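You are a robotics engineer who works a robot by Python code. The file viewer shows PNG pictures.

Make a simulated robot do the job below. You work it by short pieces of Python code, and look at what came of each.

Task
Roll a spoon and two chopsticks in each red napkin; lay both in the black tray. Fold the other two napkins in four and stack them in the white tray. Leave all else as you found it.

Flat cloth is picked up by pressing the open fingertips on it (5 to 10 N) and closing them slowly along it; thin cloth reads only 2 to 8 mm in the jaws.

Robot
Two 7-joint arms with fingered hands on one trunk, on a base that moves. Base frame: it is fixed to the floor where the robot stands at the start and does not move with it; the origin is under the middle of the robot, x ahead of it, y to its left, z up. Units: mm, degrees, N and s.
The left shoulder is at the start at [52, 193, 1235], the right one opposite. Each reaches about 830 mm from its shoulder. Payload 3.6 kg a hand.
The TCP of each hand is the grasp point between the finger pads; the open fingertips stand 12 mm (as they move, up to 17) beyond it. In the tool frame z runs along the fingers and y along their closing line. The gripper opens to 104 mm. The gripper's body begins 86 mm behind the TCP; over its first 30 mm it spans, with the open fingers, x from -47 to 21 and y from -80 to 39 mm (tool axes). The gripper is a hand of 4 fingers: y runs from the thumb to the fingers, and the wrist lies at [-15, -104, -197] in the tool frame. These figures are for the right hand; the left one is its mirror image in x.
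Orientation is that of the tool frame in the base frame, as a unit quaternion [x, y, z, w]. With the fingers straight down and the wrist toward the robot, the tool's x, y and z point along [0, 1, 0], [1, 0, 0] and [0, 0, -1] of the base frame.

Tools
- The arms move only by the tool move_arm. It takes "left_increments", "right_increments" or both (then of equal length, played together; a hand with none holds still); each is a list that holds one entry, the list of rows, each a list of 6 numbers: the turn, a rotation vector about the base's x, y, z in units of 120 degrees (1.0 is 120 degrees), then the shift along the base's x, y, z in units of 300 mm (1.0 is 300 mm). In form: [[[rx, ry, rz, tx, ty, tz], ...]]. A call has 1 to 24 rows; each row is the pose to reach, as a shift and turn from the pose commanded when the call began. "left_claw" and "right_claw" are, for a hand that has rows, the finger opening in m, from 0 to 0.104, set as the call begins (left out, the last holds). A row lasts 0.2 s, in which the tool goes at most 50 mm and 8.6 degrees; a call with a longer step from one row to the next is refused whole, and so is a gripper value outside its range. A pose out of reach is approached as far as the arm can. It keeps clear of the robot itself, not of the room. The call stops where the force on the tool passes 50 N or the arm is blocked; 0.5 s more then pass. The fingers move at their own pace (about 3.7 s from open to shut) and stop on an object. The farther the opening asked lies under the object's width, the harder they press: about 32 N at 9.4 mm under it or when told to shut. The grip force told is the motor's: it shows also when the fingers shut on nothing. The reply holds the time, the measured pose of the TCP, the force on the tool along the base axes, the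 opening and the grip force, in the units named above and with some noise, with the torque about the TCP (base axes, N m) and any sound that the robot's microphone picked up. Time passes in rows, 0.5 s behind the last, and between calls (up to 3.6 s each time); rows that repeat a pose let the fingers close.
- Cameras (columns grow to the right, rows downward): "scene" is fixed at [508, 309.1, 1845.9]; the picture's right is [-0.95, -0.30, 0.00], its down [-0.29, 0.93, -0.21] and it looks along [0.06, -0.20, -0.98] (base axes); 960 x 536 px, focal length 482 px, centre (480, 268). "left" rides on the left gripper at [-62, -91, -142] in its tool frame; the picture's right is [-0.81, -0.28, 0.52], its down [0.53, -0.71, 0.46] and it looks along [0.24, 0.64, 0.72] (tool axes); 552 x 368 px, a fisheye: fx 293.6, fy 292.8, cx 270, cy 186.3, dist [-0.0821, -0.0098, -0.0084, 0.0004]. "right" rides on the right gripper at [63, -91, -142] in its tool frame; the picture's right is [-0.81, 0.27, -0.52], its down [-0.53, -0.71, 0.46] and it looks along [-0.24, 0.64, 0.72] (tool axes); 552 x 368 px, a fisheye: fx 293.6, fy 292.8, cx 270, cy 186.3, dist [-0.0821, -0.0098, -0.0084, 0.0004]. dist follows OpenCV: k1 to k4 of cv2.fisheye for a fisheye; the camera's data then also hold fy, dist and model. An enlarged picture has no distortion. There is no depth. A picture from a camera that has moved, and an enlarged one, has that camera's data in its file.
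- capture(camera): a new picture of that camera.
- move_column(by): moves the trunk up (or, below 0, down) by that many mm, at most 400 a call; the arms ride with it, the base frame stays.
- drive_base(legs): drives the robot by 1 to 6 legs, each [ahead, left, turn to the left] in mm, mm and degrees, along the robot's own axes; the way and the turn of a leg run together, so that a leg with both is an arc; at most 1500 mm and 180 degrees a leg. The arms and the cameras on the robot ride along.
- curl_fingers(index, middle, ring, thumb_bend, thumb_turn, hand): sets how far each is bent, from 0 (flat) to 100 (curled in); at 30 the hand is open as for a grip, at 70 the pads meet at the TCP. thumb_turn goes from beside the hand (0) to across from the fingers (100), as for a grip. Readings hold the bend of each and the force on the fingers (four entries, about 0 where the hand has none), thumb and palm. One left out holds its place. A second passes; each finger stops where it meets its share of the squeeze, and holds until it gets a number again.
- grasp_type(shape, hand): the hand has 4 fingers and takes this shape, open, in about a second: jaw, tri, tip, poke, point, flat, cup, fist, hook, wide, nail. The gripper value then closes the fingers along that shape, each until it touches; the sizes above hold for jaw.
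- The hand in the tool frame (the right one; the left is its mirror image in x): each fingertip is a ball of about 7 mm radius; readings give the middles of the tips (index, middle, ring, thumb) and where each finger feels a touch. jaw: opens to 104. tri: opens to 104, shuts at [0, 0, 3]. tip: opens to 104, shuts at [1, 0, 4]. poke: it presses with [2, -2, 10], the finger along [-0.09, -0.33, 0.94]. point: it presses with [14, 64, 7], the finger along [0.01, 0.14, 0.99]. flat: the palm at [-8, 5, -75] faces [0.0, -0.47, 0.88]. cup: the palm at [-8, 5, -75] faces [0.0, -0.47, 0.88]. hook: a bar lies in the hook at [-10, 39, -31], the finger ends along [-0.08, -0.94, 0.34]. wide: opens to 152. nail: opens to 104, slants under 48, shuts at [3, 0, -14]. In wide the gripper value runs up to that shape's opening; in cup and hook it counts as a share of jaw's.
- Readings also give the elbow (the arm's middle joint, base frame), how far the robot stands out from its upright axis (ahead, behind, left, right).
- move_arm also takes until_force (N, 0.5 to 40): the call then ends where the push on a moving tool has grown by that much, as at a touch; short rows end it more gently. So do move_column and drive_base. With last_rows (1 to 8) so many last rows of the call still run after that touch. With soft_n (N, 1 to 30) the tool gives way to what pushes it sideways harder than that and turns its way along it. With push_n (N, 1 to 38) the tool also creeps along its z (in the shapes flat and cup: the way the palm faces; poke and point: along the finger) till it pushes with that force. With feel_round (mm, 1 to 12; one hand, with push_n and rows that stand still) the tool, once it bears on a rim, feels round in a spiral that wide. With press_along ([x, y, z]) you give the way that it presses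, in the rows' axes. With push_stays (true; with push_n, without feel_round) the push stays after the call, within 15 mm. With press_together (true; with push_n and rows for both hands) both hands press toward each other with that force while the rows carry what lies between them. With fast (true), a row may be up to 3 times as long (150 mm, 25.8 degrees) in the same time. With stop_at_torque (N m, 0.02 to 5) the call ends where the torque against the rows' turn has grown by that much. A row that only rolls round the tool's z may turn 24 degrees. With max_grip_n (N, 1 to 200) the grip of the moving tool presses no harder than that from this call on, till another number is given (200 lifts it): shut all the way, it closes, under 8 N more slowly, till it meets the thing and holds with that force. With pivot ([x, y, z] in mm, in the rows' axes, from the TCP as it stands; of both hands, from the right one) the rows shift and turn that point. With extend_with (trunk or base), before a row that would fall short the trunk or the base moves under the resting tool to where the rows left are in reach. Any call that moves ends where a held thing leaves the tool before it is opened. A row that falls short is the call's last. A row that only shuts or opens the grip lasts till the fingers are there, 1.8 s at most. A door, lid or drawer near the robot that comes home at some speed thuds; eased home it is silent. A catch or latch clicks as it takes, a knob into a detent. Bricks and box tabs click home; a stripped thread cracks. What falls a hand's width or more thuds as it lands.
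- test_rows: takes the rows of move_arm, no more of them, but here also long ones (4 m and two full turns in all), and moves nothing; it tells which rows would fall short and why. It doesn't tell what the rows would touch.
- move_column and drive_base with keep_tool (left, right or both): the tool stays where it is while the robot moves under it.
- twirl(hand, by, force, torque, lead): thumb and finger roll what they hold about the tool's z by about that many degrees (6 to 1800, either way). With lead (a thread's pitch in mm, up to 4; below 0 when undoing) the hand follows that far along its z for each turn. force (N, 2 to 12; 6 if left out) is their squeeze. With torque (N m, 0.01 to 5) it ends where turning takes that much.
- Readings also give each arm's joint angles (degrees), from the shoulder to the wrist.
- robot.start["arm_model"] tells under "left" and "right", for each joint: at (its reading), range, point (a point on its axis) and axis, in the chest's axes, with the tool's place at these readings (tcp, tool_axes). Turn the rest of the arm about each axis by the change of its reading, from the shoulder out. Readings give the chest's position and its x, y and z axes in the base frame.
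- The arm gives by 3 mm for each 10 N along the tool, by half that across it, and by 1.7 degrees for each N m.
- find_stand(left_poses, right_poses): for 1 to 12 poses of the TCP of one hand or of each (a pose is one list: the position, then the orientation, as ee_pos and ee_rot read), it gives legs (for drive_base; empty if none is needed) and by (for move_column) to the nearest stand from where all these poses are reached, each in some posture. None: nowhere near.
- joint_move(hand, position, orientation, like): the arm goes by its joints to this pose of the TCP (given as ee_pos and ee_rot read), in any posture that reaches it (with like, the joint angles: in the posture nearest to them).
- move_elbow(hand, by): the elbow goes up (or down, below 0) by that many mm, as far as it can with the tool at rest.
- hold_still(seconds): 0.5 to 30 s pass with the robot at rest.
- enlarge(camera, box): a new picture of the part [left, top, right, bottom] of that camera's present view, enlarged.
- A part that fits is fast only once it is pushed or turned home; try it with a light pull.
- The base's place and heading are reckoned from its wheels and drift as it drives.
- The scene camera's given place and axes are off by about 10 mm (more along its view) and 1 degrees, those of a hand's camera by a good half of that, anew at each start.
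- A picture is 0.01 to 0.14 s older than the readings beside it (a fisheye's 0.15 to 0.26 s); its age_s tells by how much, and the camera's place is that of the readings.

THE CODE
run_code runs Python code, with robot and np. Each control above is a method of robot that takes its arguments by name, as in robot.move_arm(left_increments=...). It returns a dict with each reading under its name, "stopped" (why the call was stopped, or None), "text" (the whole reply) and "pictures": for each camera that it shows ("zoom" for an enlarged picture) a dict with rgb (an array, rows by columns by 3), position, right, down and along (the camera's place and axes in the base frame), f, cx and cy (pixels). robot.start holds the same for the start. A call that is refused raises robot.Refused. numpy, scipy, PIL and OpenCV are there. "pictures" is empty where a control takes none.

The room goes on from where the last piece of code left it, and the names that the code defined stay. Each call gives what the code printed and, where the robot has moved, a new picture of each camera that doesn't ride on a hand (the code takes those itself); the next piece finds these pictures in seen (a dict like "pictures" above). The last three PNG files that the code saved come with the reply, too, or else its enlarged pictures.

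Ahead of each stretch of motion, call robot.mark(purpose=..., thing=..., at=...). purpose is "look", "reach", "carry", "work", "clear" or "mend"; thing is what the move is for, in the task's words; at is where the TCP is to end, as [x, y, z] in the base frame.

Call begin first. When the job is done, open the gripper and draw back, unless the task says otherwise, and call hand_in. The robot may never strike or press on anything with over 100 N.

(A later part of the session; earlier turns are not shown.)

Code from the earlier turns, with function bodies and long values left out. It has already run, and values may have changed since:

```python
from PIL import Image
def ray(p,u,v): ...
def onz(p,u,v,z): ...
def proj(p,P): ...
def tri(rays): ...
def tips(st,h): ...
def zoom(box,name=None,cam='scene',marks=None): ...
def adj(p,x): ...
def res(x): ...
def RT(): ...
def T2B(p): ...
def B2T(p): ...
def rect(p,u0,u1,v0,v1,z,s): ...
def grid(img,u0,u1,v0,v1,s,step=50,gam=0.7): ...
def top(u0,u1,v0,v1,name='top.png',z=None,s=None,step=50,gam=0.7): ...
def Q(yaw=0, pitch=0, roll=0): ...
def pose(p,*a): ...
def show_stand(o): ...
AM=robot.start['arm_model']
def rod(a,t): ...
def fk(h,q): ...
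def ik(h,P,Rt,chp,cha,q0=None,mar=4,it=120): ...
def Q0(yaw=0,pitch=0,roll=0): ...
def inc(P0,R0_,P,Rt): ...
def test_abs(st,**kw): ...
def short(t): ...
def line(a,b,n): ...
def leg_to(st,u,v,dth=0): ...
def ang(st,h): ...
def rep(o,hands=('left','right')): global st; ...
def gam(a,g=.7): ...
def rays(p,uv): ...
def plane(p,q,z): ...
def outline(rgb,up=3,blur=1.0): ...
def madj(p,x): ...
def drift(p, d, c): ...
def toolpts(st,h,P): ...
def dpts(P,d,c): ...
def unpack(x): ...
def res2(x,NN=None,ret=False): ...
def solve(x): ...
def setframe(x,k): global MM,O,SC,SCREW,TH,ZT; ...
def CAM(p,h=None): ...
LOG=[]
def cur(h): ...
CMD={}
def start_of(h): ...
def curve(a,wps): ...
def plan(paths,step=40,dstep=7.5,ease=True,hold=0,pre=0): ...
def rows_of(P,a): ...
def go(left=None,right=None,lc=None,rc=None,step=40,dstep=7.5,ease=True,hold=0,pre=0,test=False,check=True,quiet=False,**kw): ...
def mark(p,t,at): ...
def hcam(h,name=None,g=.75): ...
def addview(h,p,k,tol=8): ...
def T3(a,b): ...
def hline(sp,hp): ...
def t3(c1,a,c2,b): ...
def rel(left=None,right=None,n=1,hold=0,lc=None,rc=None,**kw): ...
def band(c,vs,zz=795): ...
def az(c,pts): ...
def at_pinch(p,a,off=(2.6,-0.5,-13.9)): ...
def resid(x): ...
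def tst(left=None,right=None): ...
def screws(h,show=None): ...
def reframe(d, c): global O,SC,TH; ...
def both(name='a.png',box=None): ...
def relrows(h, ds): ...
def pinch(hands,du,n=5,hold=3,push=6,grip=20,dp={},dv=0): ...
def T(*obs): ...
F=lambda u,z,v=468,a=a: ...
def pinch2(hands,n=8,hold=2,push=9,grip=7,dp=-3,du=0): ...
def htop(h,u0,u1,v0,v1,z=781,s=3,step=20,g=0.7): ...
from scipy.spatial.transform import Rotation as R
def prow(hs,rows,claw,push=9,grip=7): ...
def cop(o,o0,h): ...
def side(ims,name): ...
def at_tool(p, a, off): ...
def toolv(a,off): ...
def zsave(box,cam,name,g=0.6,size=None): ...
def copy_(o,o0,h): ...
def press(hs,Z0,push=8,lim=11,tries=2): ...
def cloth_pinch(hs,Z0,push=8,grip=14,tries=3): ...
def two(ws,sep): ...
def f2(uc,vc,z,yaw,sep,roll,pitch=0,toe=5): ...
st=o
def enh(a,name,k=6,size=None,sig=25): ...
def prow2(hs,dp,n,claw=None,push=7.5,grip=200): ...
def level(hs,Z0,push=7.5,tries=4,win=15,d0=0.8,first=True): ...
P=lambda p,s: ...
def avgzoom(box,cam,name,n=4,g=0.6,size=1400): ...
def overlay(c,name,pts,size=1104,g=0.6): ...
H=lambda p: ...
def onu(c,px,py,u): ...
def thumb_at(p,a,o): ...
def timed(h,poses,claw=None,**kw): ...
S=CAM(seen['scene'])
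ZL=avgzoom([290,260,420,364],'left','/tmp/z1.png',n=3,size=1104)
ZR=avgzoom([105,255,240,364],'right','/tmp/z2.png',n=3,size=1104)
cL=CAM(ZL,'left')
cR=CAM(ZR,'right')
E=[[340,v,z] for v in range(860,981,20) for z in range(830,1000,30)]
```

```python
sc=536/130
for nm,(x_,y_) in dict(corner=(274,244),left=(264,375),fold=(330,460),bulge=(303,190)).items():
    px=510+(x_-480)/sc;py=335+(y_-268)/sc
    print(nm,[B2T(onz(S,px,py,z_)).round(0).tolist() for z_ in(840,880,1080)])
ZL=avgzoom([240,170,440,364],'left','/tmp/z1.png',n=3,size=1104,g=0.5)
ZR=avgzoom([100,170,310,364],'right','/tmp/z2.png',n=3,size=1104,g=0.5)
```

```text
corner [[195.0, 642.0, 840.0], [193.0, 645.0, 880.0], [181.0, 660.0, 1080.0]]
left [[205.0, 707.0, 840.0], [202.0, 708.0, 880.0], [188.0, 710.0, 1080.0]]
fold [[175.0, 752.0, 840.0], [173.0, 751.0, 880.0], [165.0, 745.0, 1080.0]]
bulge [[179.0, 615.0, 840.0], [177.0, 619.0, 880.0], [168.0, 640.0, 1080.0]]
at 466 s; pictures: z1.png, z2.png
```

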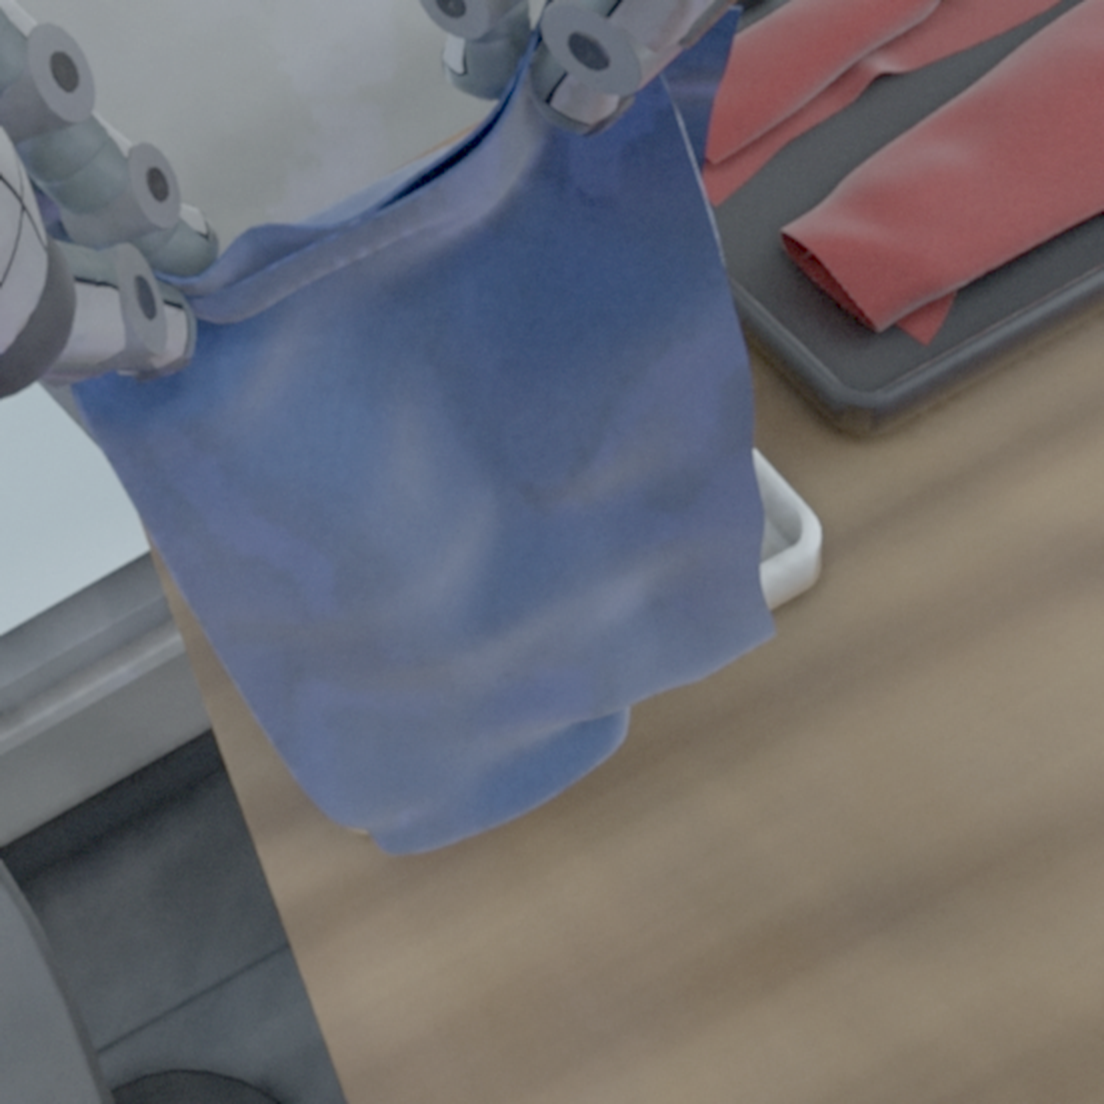

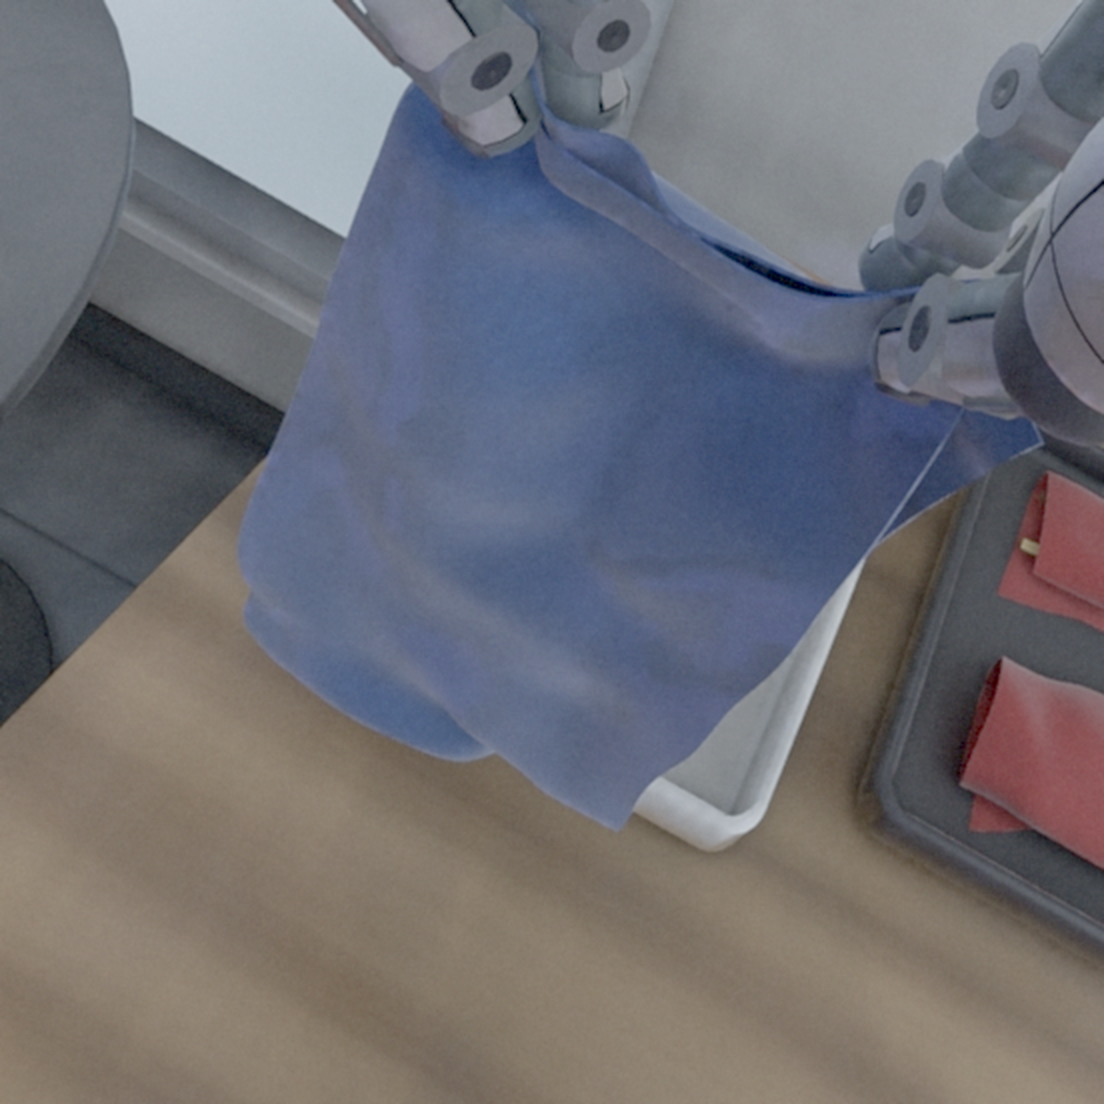

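```python
S=CAM(seen['scene'])
for nm,(px,py) in dict(toe=(560,368),ankle=(590,368),shin=(610,368),knee=(655,368),disc=(669,410)).items():
    print(nm,[(z_,int(B2T(onz(S,px,py,z_))[0])) for z_ in(0,100,300,500,700,800,900)])
print(B2T(st['chest position']),st['stands out'])
for u_,p_ in((470,0),(485,0),(485,-10),(500,-10),(500,5),(520,-15)):
    a_={'left_increments':rows_of(np.array([[u_,961,815,-6,p_,-11.]]),cur('left')),'right_increments':rows_of(np.array([[u_,880,815,6,p_,11.]]),cur('right'))}
    print(u_,p_,robot.test_rows(**a_)['text'][:420])
def pose(w): return [float(x_) for x_ in np.r_[T2B(w[:3]),Q(*w[3:]).as_quat()]]
print(robot.find_stand(left_poses=[pose([510,961,815,-6,12,-11])],right_poses=[pose([510,880,815,6,12,11])])['text'])
zsave([530,320,850,500],'scene','/tmp/z.png',0.5)
```

```text
toe [(0, -120), (100, -106), (300, -79), (500, -52), (700, -25), (800, -11), (900, 1)]
ankle [(0, -232), (100, -213), (300, -173), (500, -134), (700, -95), (800, -75), (900, -56)]
shin [(0, -307), (100, -283), (300, -236), (500, -189), (700, -142), (800, -118), (900, -95)]
knee [(0, -475), (100, -442), (300, -377), (500, -312), (700, -246), (800, -214), (900, -181)]
disc [(0, -503), (100, -469), (300, -401), (500, -333), (700, -264), (800, -230), (900, -196)]
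[-172.2  843.9 1242.1] [590.0, 260.0, 380.0, 300.0]
470 0 every row is in reach
left fingertips at the last pose, as now bent (base frame): [[736.0, 641.0, 813.0], [735.0, 657.0, 809.0], [719.0, 685.0, 875.0], [725.0, 648.0, 811.0]]
right fingertips at the last pose, as now bent (base frame): [[760.0, 582.0, 812.0], [766.0, 563.0, 809.0], [776.0, 539.0, 875.0], [754.0, 570.0, 811.0]]
485 0 right hand would fall short: row 1 (row 1: the arm is stretched; short by 10.0 mm and 0.0 degrees; the last pose is in reach with the trunk moved by -100.0 mm; with extend_with the robot looks for a place from which the rows are in reach)
left fingertips at the last pose, as now bent (base frame): [[750.0, 646.0, 813.0], [749.0, 663.0, 809.0], [733.0, 691.0, 875.0], [739.0, 653.0, 811.0]]
right fingertips at the last
485 -10 every row is in reach
left fingertips at the last pose, as now bent (base frame): [[751.0, 646.0, 813.0], [750.0, 663.0, 810.0], [723.0, 688.0, 873.0], [740.0, 653.0, 810.0]]
right fingertips at the last pose, as now bent (base frame): [[775.0, 588.0, 813.0], [780.0, 569.0, 809.0], [781.0, 539.0, 873.0], [769.0, 576.0, 809.0]]
500 -10 every row is in reach
left fingertips at the last pose, as now bent (base frame): [[765.0, 652.0, 813.0], [764.0, 668.0, 810.0], [737.0, 693.0, 873.0], [754.0, 659.0, 810.0]]
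right fingertips at the last pose, as now bent (base frame): [[788.0, 593.0, 813.0], [794.0, 574.0, 809.0], [795.0, 545.0, 873.0], [783.0, 582.0, 809.0]]
500 5 left hand would fall short: row 1 (row 1: the arm is stretched; short by 12.0 mm and 1.0 degrees; the last pose is in reach with the trunk moved by -100.0 mm; with extend_with the robot looks for a place from which the rows are in reach)
right hand would fall short: row 1 (row 1: the arm is stretched; short by 40.0 mm and 2.0 degrees; the last pose is in reach with the trunk moved by -200.0 mm; with extend_with the r
520 -15 right hand would fall short: row 1 (row 1: the arm is stretched; short by 13.0 mm and 0.0 degrees; the last pose is in reach with the trunk moved by -100.0 mm; with extend_with the robot looks for a place from which the rows are in reach)
left fingertips at the last pose, as now bent (base frame): [[783.0, 659.0, 813.0], [783.0, 676.0, 810.0], [751.0, 699.0, 872.0], [773.0, 666.0, 809.0]]
right fingertips at the last
legs: [[150.0, -150.0, 0.0], [0.0, 0.0, 15.0]]
by: -200.0
at 466 s; pictures: scene, z.png
```

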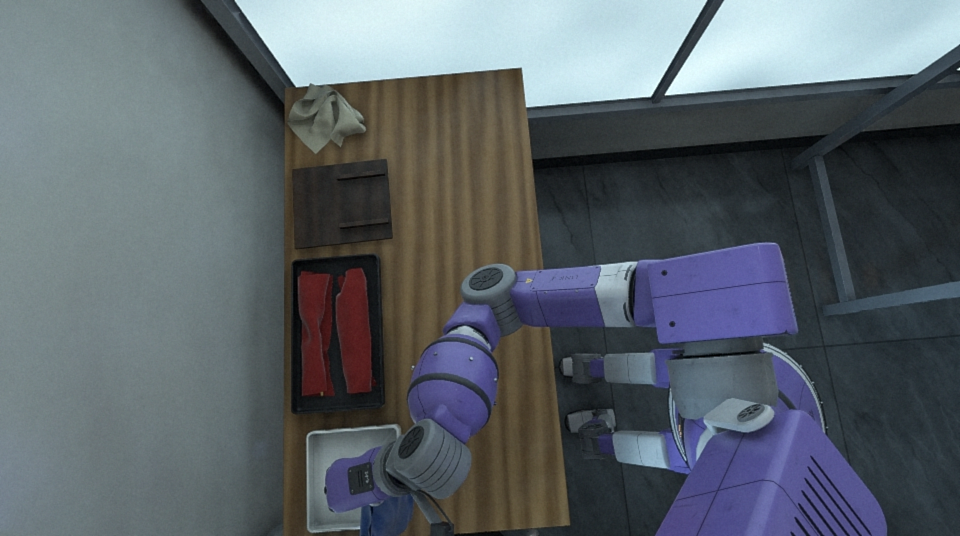

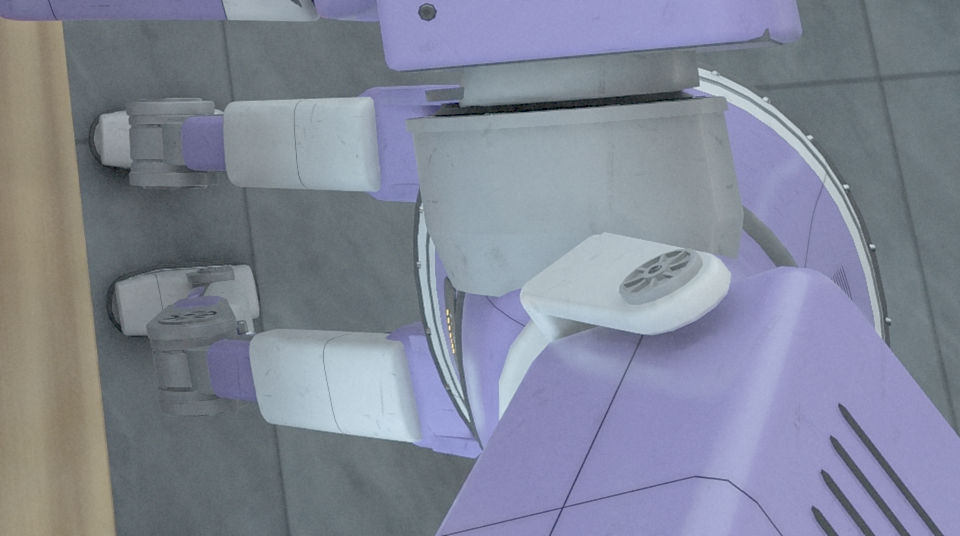

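```python
import inspect
print(cur('left'),cur('right'))
```

```text
[ 340.   962.1 1099.6   -6.   -10.   -11. ] [ 340.   881.5 1100.2    6.3  -10.2   10.7]
at 466 s; pictures: none, as the robot has not moved
```

```python
p=robot.capture(camera='scene')['pictures']['scene']
Image.fromarray(gam(p['rgb'],.8)).resize((1600,893),Image.LANCZOS).save('/tmp/s.png')
both('/tmp/a.png')
top(200,620,760,1100,'/tmp/top.png',z=784,step=20)
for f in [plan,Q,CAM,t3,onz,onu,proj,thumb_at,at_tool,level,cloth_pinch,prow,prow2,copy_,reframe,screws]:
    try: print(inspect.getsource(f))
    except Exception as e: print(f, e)
print(st['text'])
```

```text
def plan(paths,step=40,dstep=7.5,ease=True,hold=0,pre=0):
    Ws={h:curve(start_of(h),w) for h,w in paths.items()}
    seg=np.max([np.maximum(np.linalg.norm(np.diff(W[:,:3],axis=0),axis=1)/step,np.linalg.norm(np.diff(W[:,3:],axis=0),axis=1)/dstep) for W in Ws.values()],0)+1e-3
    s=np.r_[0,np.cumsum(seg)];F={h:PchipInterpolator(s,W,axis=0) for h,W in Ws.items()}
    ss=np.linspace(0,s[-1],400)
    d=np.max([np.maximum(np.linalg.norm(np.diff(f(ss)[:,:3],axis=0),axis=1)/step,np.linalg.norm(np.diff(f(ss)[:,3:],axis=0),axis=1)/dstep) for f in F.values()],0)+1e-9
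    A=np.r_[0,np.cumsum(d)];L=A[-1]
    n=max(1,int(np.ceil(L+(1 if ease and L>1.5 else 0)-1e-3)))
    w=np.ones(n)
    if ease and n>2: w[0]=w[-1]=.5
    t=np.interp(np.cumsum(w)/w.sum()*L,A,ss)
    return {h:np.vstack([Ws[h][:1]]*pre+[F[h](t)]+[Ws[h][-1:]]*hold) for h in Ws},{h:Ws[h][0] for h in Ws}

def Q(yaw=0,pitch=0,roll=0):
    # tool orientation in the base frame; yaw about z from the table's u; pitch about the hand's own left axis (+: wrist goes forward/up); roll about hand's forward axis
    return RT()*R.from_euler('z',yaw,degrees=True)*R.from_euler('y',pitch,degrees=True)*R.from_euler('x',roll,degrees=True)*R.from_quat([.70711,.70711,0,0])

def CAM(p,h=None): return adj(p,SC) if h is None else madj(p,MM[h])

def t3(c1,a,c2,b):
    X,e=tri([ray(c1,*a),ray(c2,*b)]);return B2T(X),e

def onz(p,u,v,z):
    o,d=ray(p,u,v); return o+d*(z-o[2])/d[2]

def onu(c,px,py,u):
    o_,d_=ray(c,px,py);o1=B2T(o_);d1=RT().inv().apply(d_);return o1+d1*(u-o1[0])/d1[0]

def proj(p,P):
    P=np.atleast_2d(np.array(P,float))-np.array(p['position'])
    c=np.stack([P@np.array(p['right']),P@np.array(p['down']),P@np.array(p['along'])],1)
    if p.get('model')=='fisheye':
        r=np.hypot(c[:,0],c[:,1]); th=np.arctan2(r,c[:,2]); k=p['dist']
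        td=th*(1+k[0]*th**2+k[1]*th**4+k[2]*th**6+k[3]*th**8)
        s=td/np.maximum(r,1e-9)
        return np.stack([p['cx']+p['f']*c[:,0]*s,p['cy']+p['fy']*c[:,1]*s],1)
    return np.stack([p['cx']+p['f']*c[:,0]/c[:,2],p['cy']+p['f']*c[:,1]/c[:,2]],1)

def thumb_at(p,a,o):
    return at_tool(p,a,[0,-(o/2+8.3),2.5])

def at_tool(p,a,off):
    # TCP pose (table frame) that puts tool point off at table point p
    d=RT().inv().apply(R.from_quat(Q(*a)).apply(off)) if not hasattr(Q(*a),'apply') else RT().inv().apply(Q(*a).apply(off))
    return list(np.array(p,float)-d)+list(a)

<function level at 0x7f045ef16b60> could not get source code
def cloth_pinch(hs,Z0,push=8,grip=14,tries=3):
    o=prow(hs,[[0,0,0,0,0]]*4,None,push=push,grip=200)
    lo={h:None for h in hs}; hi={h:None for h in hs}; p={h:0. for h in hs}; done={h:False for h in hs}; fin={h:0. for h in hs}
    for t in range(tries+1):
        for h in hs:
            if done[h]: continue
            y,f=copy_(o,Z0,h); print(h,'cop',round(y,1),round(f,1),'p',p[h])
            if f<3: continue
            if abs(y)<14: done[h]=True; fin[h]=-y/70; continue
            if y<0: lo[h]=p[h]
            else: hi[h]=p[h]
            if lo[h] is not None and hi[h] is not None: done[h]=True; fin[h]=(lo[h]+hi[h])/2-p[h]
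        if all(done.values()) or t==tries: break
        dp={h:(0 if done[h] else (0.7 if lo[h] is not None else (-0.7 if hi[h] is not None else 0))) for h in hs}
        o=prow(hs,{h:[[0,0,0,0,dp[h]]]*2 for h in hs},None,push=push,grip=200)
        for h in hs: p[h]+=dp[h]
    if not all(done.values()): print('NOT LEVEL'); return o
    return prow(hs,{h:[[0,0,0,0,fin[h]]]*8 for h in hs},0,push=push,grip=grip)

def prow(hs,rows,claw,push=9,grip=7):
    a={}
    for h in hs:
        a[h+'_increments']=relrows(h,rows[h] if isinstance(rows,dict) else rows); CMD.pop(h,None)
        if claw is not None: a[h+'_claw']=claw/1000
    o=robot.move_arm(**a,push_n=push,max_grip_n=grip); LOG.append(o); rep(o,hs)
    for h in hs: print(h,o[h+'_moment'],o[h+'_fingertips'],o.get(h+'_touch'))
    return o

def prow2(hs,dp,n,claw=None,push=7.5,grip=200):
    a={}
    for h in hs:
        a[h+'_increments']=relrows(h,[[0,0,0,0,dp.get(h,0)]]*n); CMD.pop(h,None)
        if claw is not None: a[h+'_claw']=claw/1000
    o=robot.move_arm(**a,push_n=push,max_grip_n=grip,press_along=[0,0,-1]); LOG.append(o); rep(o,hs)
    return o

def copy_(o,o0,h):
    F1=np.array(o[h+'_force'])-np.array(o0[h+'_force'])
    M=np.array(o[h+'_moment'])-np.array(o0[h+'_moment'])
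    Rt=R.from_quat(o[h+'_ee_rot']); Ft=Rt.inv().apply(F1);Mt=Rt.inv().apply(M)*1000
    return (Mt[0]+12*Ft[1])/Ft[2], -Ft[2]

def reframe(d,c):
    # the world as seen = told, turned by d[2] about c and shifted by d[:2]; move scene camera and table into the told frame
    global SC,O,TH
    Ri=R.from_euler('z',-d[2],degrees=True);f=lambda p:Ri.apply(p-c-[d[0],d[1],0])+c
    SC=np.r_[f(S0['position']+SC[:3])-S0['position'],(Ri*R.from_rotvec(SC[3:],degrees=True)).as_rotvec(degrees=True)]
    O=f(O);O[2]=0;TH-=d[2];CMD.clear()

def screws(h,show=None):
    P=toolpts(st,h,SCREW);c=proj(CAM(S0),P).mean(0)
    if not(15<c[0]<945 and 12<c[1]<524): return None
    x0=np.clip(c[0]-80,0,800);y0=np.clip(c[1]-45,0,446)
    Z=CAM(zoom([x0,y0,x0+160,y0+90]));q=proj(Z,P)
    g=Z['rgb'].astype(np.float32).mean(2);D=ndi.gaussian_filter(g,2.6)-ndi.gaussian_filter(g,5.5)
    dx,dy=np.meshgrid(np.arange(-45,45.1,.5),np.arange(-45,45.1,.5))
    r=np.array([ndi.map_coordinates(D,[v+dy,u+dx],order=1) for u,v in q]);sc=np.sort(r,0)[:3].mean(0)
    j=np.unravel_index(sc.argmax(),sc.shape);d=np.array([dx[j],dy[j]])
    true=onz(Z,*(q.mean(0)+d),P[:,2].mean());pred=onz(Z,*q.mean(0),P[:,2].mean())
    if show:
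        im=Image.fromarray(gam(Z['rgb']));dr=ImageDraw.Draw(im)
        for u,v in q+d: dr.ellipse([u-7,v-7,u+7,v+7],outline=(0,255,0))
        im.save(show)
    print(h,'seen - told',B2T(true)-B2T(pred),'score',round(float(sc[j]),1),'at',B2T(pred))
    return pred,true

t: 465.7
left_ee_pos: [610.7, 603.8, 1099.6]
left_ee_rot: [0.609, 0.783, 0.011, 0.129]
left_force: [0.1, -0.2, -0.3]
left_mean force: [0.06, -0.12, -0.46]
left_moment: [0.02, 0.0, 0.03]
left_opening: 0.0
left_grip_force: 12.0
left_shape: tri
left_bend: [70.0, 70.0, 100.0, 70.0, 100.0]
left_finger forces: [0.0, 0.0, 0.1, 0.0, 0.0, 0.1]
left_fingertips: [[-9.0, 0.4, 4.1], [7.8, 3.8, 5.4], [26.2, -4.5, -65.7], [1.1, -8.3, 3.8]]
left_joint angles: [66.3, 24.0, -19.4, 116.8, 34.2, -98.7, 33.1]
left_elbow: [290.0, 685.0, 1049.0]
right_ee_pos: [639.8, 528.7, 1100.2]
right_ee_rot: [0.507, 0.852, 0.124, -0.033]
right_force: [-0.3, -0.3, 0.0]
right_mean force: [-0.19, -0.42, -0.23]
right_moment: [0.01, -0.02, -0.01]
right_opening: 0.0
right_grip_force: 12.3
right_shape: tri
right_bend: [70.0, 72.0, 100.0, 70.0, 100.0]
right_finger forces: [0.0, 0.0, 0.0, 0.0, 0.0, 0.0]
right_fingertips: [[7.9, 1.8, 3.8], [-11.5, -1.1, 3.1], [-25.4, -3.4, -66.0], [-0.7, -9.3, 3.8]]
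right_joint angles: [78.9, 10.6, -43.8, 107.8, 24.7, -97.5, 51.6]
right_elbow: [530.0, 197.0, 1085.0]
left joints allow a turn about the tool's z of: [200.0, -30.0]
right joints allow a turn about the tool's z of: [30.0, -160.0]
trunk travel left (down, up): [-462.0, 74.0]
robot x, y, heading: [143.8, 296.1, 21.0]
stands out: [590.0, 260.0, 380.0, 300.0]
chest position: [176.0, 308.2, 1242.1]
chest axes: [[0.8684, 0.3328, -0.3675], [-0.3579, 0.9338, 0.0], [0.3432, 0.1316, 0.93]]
at 466 s; pictures: s.png, a.png, top.png
```

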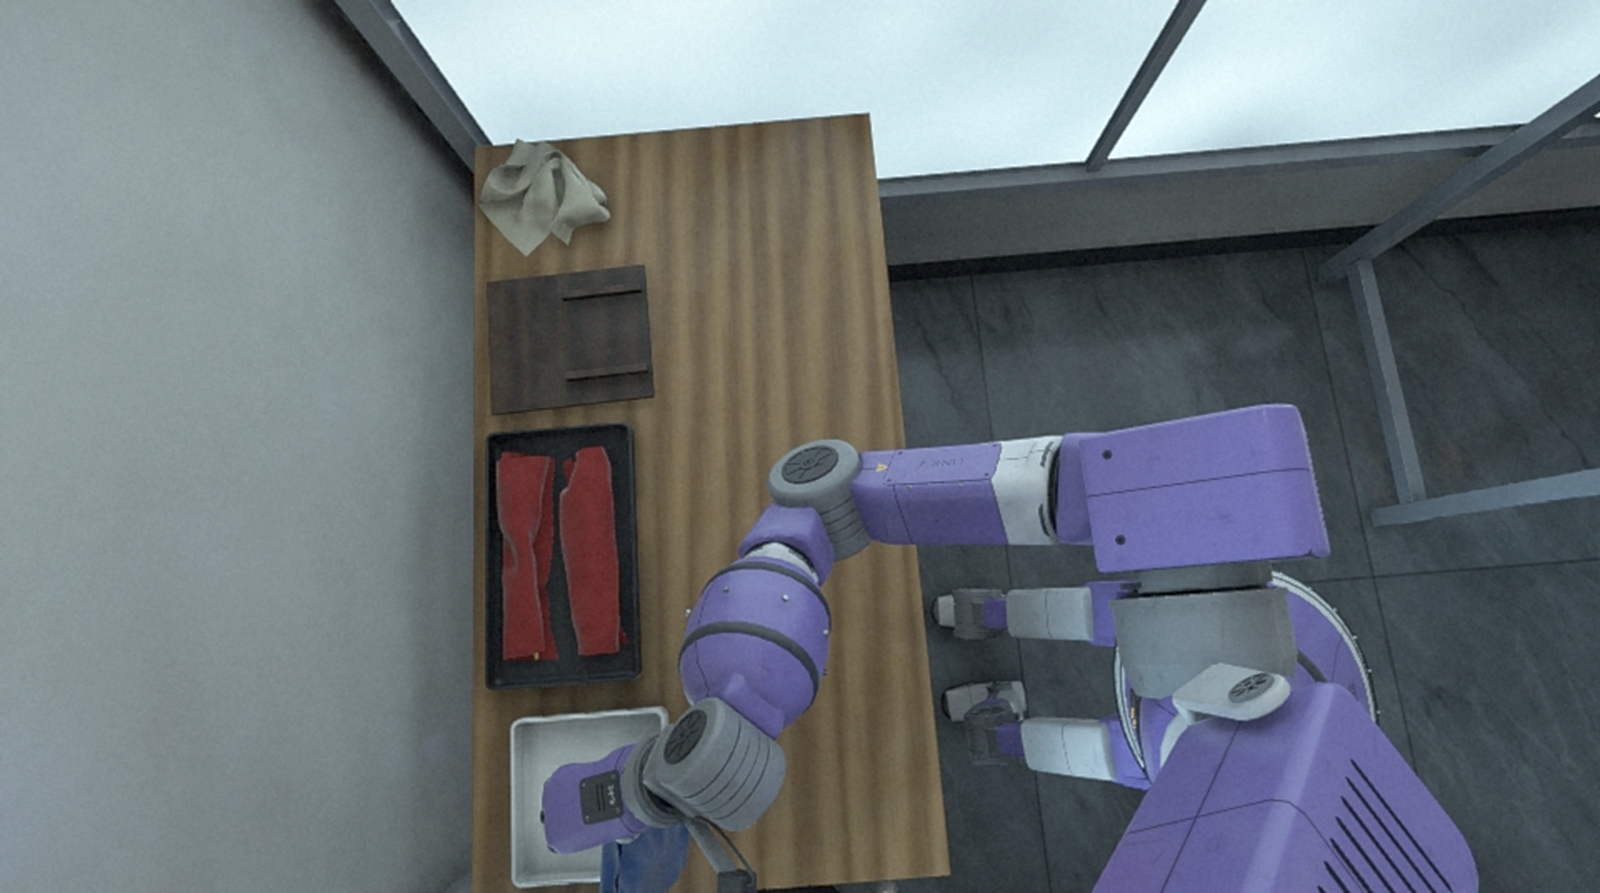

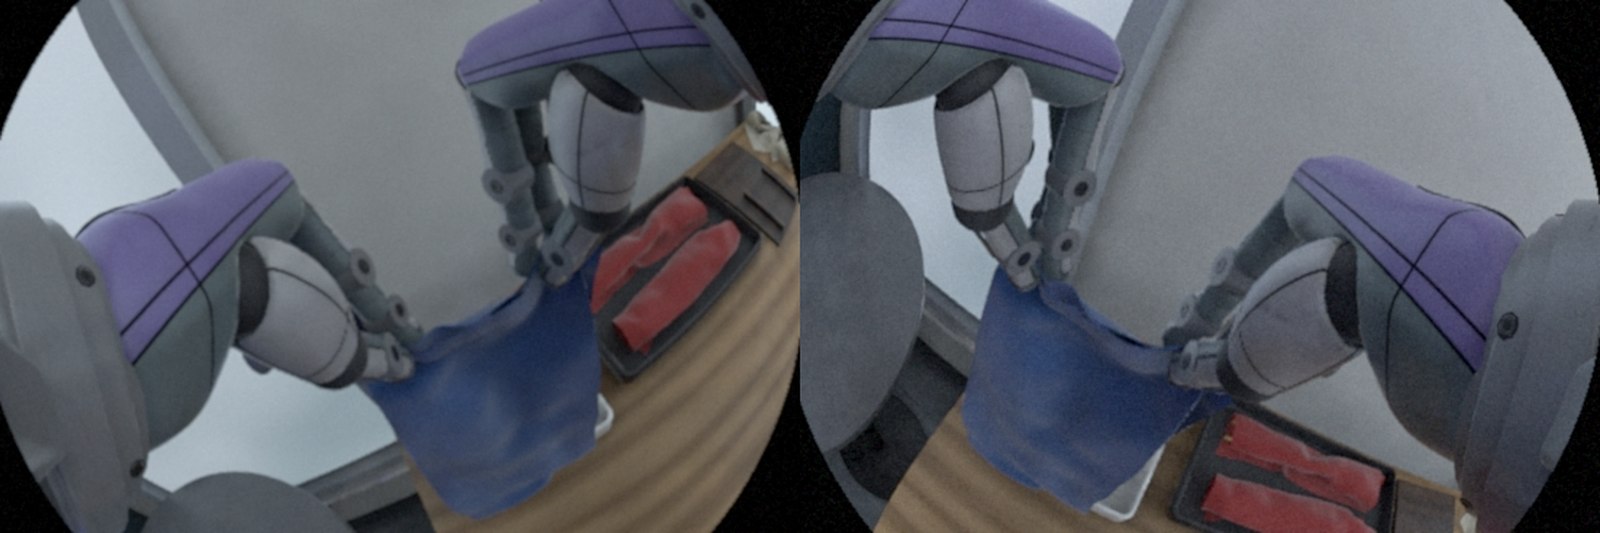

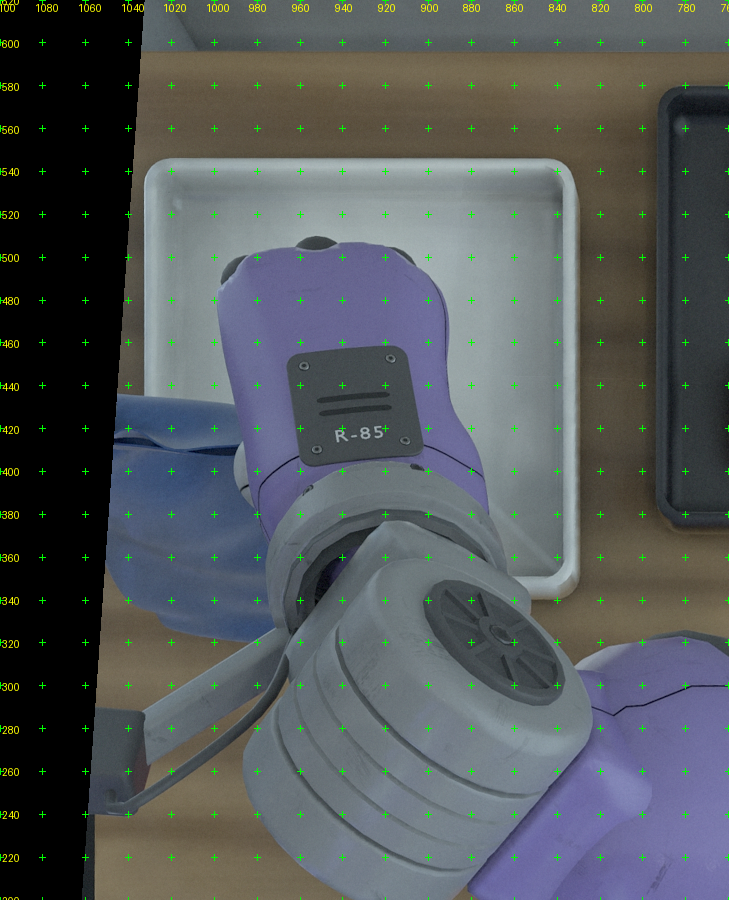

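```python
def P7(p): return [float(a) for a in np.r_[T2B(p[:3]),Q(*p[3:]).as_quat()]]
ps=[f2(475,922,1060,0,81,11,-5,6),f2(365,922,915,0,81,11,-15,6),f2(505,922,803,0,81,11,15,6),f2(520,922,880,0,81,11,12,6)]
r=robot.find_stand(left_poses=[P7(p[0]) for p in ps],right_poses=[P7(p[1]) for p in ps]);print(r['text'])
print(leg_to(st,-145,890))
```

```text
legs: [[150.0, -150.0, 0.0], [0.0, 0.0, 15.0]]
by: -200.0
[61.50864392715668, 45.87369668263776, 0.2220976016828935]
at 466 s; pictures: scene
```

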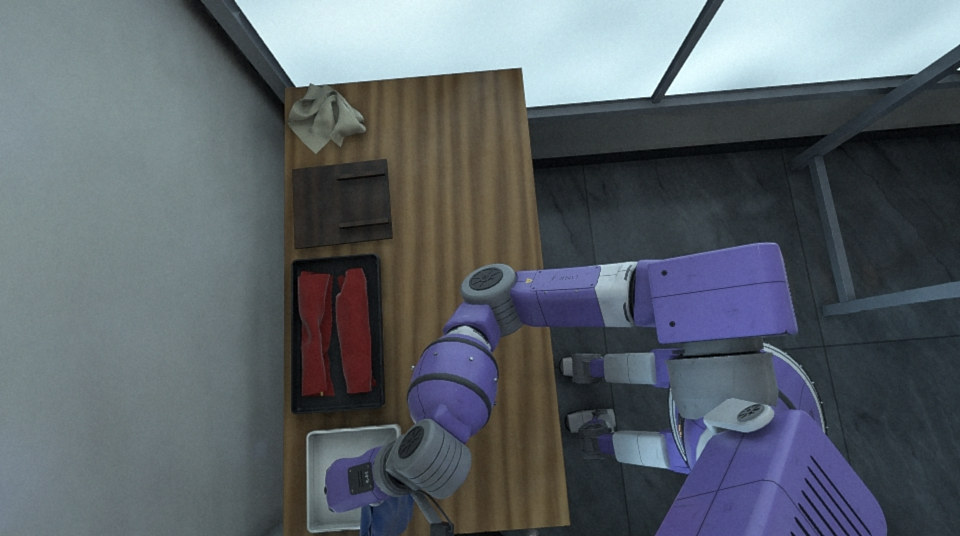

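```python
print(AM['left']['range'])
def chk(ub,vb,dz,poses):
    b0=B2T([*st['robot x, y, heading'][:2],0])
    chp=np.array(st['chest position'])+RT().apply([ub-b0[0],vb-b0[1],dz])
    out=[]
    for pl,pr in poses:
        s=''
        for h,p in(('left',pl),('right',pr)):
            q,e,a,el=ik(h,T2B(p[:3]),Q(*p[3:]),chp,st['chest axes'],q0=st[h+'_joint angles'],mar=1.5)
            s+=f' {h[0]} e{e:.0f} a{a:.1f} q4 {q[3]:.0f} q6 {q[5]:.0f} |'
        out.append(s)
    return out
PS=[f2(475,922,1060,0,81,11,-10,6),f2(365,922,915,0,81,11,-15,6),f2(505,922,803,0,81,11,5,6),f2(505,922,803,0,81,11,10,6),f2(505,922,803,0,81,11,15,6),f2(520,922,880,0,81,11,8,6)]
for ub,vb in[(-145,890),(-125,910)]:
    print(ub,vb);[print('  ',np.round(p[0]),s) for p,s in zip(PS,chk(ub,vb,0,PS))]
```

```text
[[-66.0, 170.0], [-23.0, 147.0], [-147.0, 147.0], [2.0, 144.0], [-164.0, 164.0], [-115.0, 115.0], [-172.0, 172.0]]
-145 890
   [ 475.  962. 1060.   -6.  -10.  -11.]  l e0 a0.0 q4 98 q6 -86 | r e0 a0.0 q4 94 q6 -82 |
   [365. 962. 915.  -6. -15. -11.]  l e0 a0.0 q4 119 q6 -69 | r e0 a0.0 q4 115 q6 -71 |
   [505. 962. 803.  -6.   5. -11.]  l e0 a0.0 q4 50 q6 -56 | r e0 a0.0 q4 43 q6 -51 |
   [505. 962. 803.  -6.  10. -11.]  l e0 a0.0 q4 42 q6 -58 | r e0 a0.0 q4 32 q6 -52 |
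   [505. 962. 803.  -6.  15. -11.]  l e0 a0.0 q4 29 q6 -58 | r e3 a0.7 q4 13 q6 -50 |
   [520. 962. 880.  -6.   8. -11.]  l e0 a0.0 q4 53 q6 -68 | r e0 a0.0 q4 46 q6 -63 |
-125 910
   [ 475.  962. 1060.   -6.  -10.  -11.]  l e0 a0.1 q4 102 q6 -88 | r e0 a0.0 q4 100 q6 -85 |
   [365. 962. 915.  -6. -15. -11.]  l e0 a0.0 q4 122 q6 -71 | r e0 a0.0 q4 120 q6 -71 |
   [505. 962. 803.  -6.   5. -11.]  l e0 a0.0 q4 59 q6 -59 | r e0 a0.0 q4 56 q6 -55 |
   [505. 962. 803.  -6.  10. -11.]  l e0 a0.0 q4 52 q6 -62 | r e0 a0.0 q4 48 q6 -58 |
   [505. 962. 803.  -6.  15. -11.]  l e0 a0.0 q4 43 q6 -64 | r e0 a0.0 q4 39 q6 -60 |
   [520. 962. 880.  -6.   8. -11.]  l e0 a0.0 q4 61 q6 -71 | r e0 a0.0 q4 58 q6 -67 |
at 466 s; pictures: none, as the robot has not moved
```

```python
mark('carry','blue napkin to the white tray',[417,940,1100])
o=robot.drive_base(legs=[leg_to(st,-130,895)]);rep(o);CMD.clear()
r=screws('right','/tmp/sc.png')
both('/tmp/a.png')
```

```text
t 468.6 stopped: stopped in leg 1: the robot was blocked (the scanner: something stands in the base's way); the commanded pose is now the measured one base [-201.4  847.3] -0.1
  left [ 343.3  963.8 1099.8] [ -6.  -10.1 -10.9] F [ 0.3 -0.4 -0.3] open 0.0 grip 12.0 ff [0.0, 0.0, 0.1, 0.0, 0.1, 0.1] q [ 66.  24. -20. 117.  34. -99.  33.]
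  right [ 343.4  883.1 1099.9] [  6.3 -10.3  10.7] F [-0.1 -0.4 -0.1] open 0.0 grip 12.1 ff [0.0, 0.1, 0.0, 0.0, 0.0, 0.1] q [ 79.  11. -44. 108.  25. -97.  52.]
  > stops so far: 1
  > stopped in leg 1: the robot was blocked (the scanner: something stands in the base's way); the commanded pose is now the measured one
right seen - told [0.4 6.5 0. ] score 11.8 at [ 315.2  843.8 1215. ]
at 469 s; pictures: scene, sc.png, a.png
```

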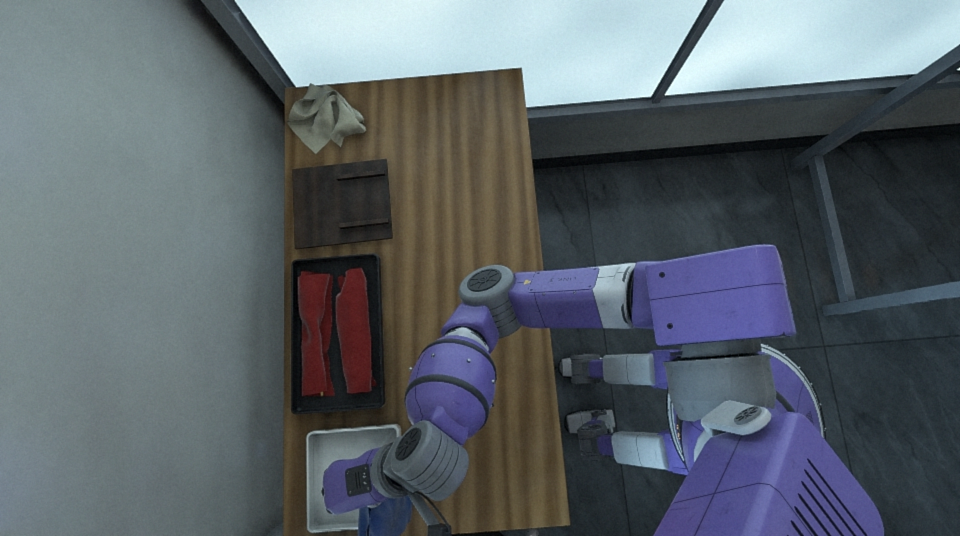

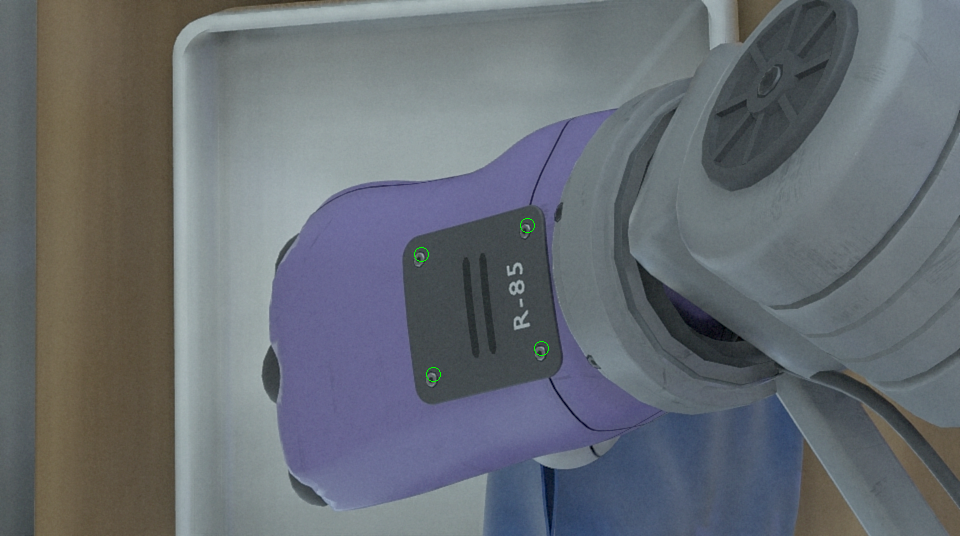

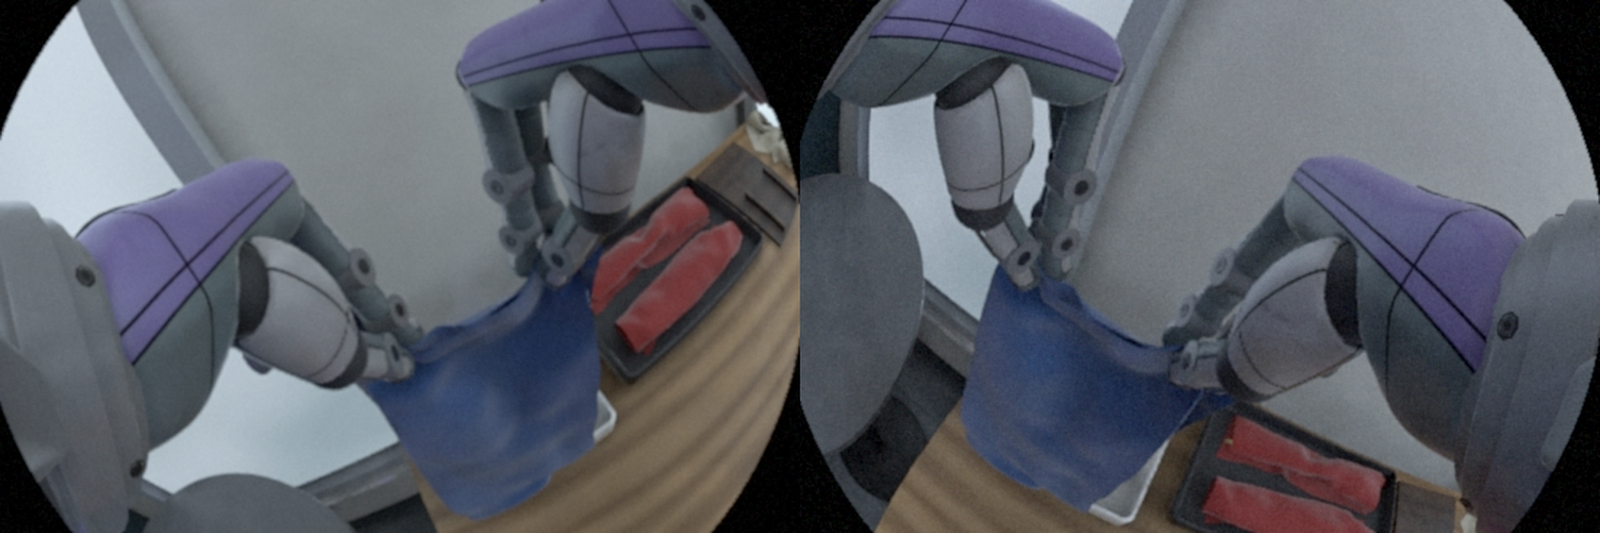

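```python
for dz in(0,-80,-150,-200):
    print(dz);[print('  ',np.round(p[0]),s) for p,s in zip(PS,chk(-201,847,dz,PS))]
for pp in [f2(500,922,803,0,81,11,5,6),f2(500,922,803,0,81,11,10,6),f2(495,922,803,0,81,11,0,6)]:
    a={'left_increments':rows_of(np.array([pp[0]],float),cur('left')),'right_increments':rows_of(np.array([pp[1]],float),cur('right'))}
    print(robot.test_rows(**a)['text'])
# history of chest poses
seen_=set()
for o_ in LOG:
    if 'chest position' in o_:
        key=round(o_['chest position'][2]/10)
        if key not in seen_:
            seen_.add(key);b=o_['robot x, y, heading'];d=np.array(o_['chest position'])-[b[0],b[1],0]
            print(R.from_euler('z',-b[2],degrees=True).apply(d),o_['chest axes'][0][2],o_['trunk travel left (down, up)'])
```

```text
0
   [ 475.  962. 1060.   -6.  -10.  -11.]  l e0 a0.0 q4 81 q6 -78 | r e0 a0.0 q4 71 q6 -73 |
   [365. 962. 915.  -6. -15. -11.]  l e0 a0.0 q4 107 q6 -63 | r e0 a0.0 q4 98 q6 -67 |
   [505. 962. 803.  -6.   5. -11.]  l e19 a0.6 q4 4 q6 -36 | r e49 a1.0 q4 20 q6 -33 |
   [505. 962. 803.  -6.  10. -11.]  l e31 a1.7 q4 5 q6 -42 | r e59 a2.3 q4 18 q6 -40 |
   [505. 962. 803.  -6.  15. -11.]  l e42 a2.9 q4 4 q6 -46 | r e68 a3.9 q4 18 q6 -46 |
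   [520. 962. 880.  -6.   8. -11.]  l e14 a1.3 q4 7 q6 -49 | r e39 a2.3 q4 18 q6 -47 |
-80
   [ 475.  962. 1060.   -6.  -10.  -11.]  l e0 a0.0 q4 79 q6 -86 | r e0 a0.0 q4 69 q6 -80 |
   [365. 962. 915.  -6. -15. -11.]  l e0 a0.0 q4 113 q6 -76 | r e0 a0.0 q4 105 q6 -78 |
   [505. 962. 803.  -6.   5. -11.]  l e0 a0.0 q4 32 q6 -57 | r e16 a0.9 q4 18 q6 -45 |
   [505. 962. 803.  -6.  10. -11.]  l e3 a0.7 q4 8 q6 -53 | r e29 a2.0 q4 19 q6 -51 |
   [505. 962. 803.  -6.  15. -11.]  l e19 a2.0 q4 7 q6 -56 | r e41 a3.3 q4 18 q6 -56 |
   [520. 962. 880.  -6.   8. -11.]  l e0 a0.1 q4 17 q6 -62 | r e22 a1.9 q4 19 q6 -57 |
-150
   [ 475.  962. 1060.   -6.  -10.  -11.]  l e0 a0.0 q4 74 q6 -91 | r e0 a0.0 q4 63 q6 -85 |
   [365. 962. 915.  -6. -15. -11.]  l e0 a0.0 q4 115 q6 -87 | r e0 a0.0 q4 107 q6 -87 |
   [505. 962. 803.  -6.   5. -11.]  l e0 a0.0 q4 44 q6 -69 | r e1 a0.2 q4 11 q6 -53 |
   [505. 962. 803.  -6.  10. -11.]  l e0 a0.0 q4 30 q6 -69 | r e16 a1.4 q4 18 q6 -59 |
   [505. 962. 803.  -6.  15. -11.]  l e9 a0.9 q4 4 q6 -62 | r e29 a2.8 q4 19 q6 -64 |
   [520. 962. 880.  -6.   8. -11.]  l e0 a0.0 q4 25 q6 -72 | r e18 a1.7 q4 18 q6 -64 |
-200
   [ 475.  962. 1060.   -6.  -10.  -11.]  l e0 a0.0 q4 67 q6 -93 | r e0 a0.0 q4 56 q6 -86 |
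   [365. 962. 915.  -6. -15. -11.]  l e0 a0.0 q4 115 q6 -94 | r e0 a0.0 q4 106 q6 -93 |
   [505. 962. 803.  -6.   5. -11.]  l e0 a0.0 q4 47 q6 -75 | r e0 a0.0 q4 24 q6 -63 |
   [505. 962. 803.  -6.  10. -11.]  l e0 a0.0 q4 34 q6 -75 | r e12 a1.2 q4 18 q6 -65 |
   [505. 962. 803.  -6.  15. -11.]  l e4 a0.7 q4 7 q6 -69 | r e26 a2.6 q4 18 q6 -69 |
   [520. 962. 880.  -6.   8. -11.]  l e0 a0.0 q4 22 q6 -75 | r e19 a1.9 q4 18 q6 -69 |
left hand would fall short: row 1 (row 1: the arm is stretched; short by 13.0 mm and 1.0 degrees; the last pose is in reach with the trunk moved by -100.0 mm; with extend_with the robot looks for a place from which the rows are in reach)
right hand would fall short: row 1 (row 1: the arm is stretched; short by 42.0 mm and 2.0 degrees; the last pose is in reach with the trunk moved by -200.0 mm; with extend_with the robot looks for a place from which the rows are in reach)
left fingertips at the last pose, as now bent (base frame): [[763.0, 653.0, 801.0], [761.0, 670.0, 796.0], [751.0, 699.0, 863.0], [752.0, 660.0, 800.0]]
right fingertips at the last pose, as now bent (base frame): [[787.0, 595.0, 800.0], [792.0, 575.0, 798.0], [807.0, 554.0, 863.0], [780.0, 583.0, 800.0]]
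left hand would fall short: row 1 (row 1: the arm is stretched; short by 27.0 mm and 2.0 degrees; the last pose is in reach with the trunk moved by -150.0 mm; with extend_with the robot looks for a place from which the rows are in reach)
right hand would fall short: row 1 (row 1: the arm is stretched; short by 55.0 mm and 3.0 degrees; the last pose is in reach with the trunk moved by -100.0 mm; with extend_with the robot looks for a place from which the rows are in reach)
left fingertips at the last pose, as now bent (base frame): [[763.0, 653.0, 801.0], [761.0, 669.0, 796.0], [756.0, 701.0, 863.0], [751.0, 660.0, 800.0]]
right fingertips at the last pose, as now bent (base frame): [[786.0, 595.0, 800.0], [792.0, 575.0, 798.0], [812.0, 557.0, 863.0], [780.0, 583.0, 801.0]]
right hand would fall short: row 1 (row 1: the arm is stretched; short by 23.0 mm and 1.0 degrees; the last pose is in reach with the trunk moved by -150.0 mm; with extend_with the robot looks for a place from which the rows are in reach)
left fingertips at the last pose, as now bent (base frame): [[759.0, 651.0, 801.0], [757.0, 668.0, 797.0], [741.0, 696.0, 863.0], [747.0, 658.0, 799.0]]
right fingertips at the last pose, as now bent (base frame): [[782.0, 593.0, 801.0], [788.0, 574.0, 798.0], [798.0, 550.0, 863.0], [776.0, 581.0, 799.0]]
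[  34.5   -0.5 1242.8] -0.366 [-463.0, 73.0]
at 469 s; pictures: scene
```

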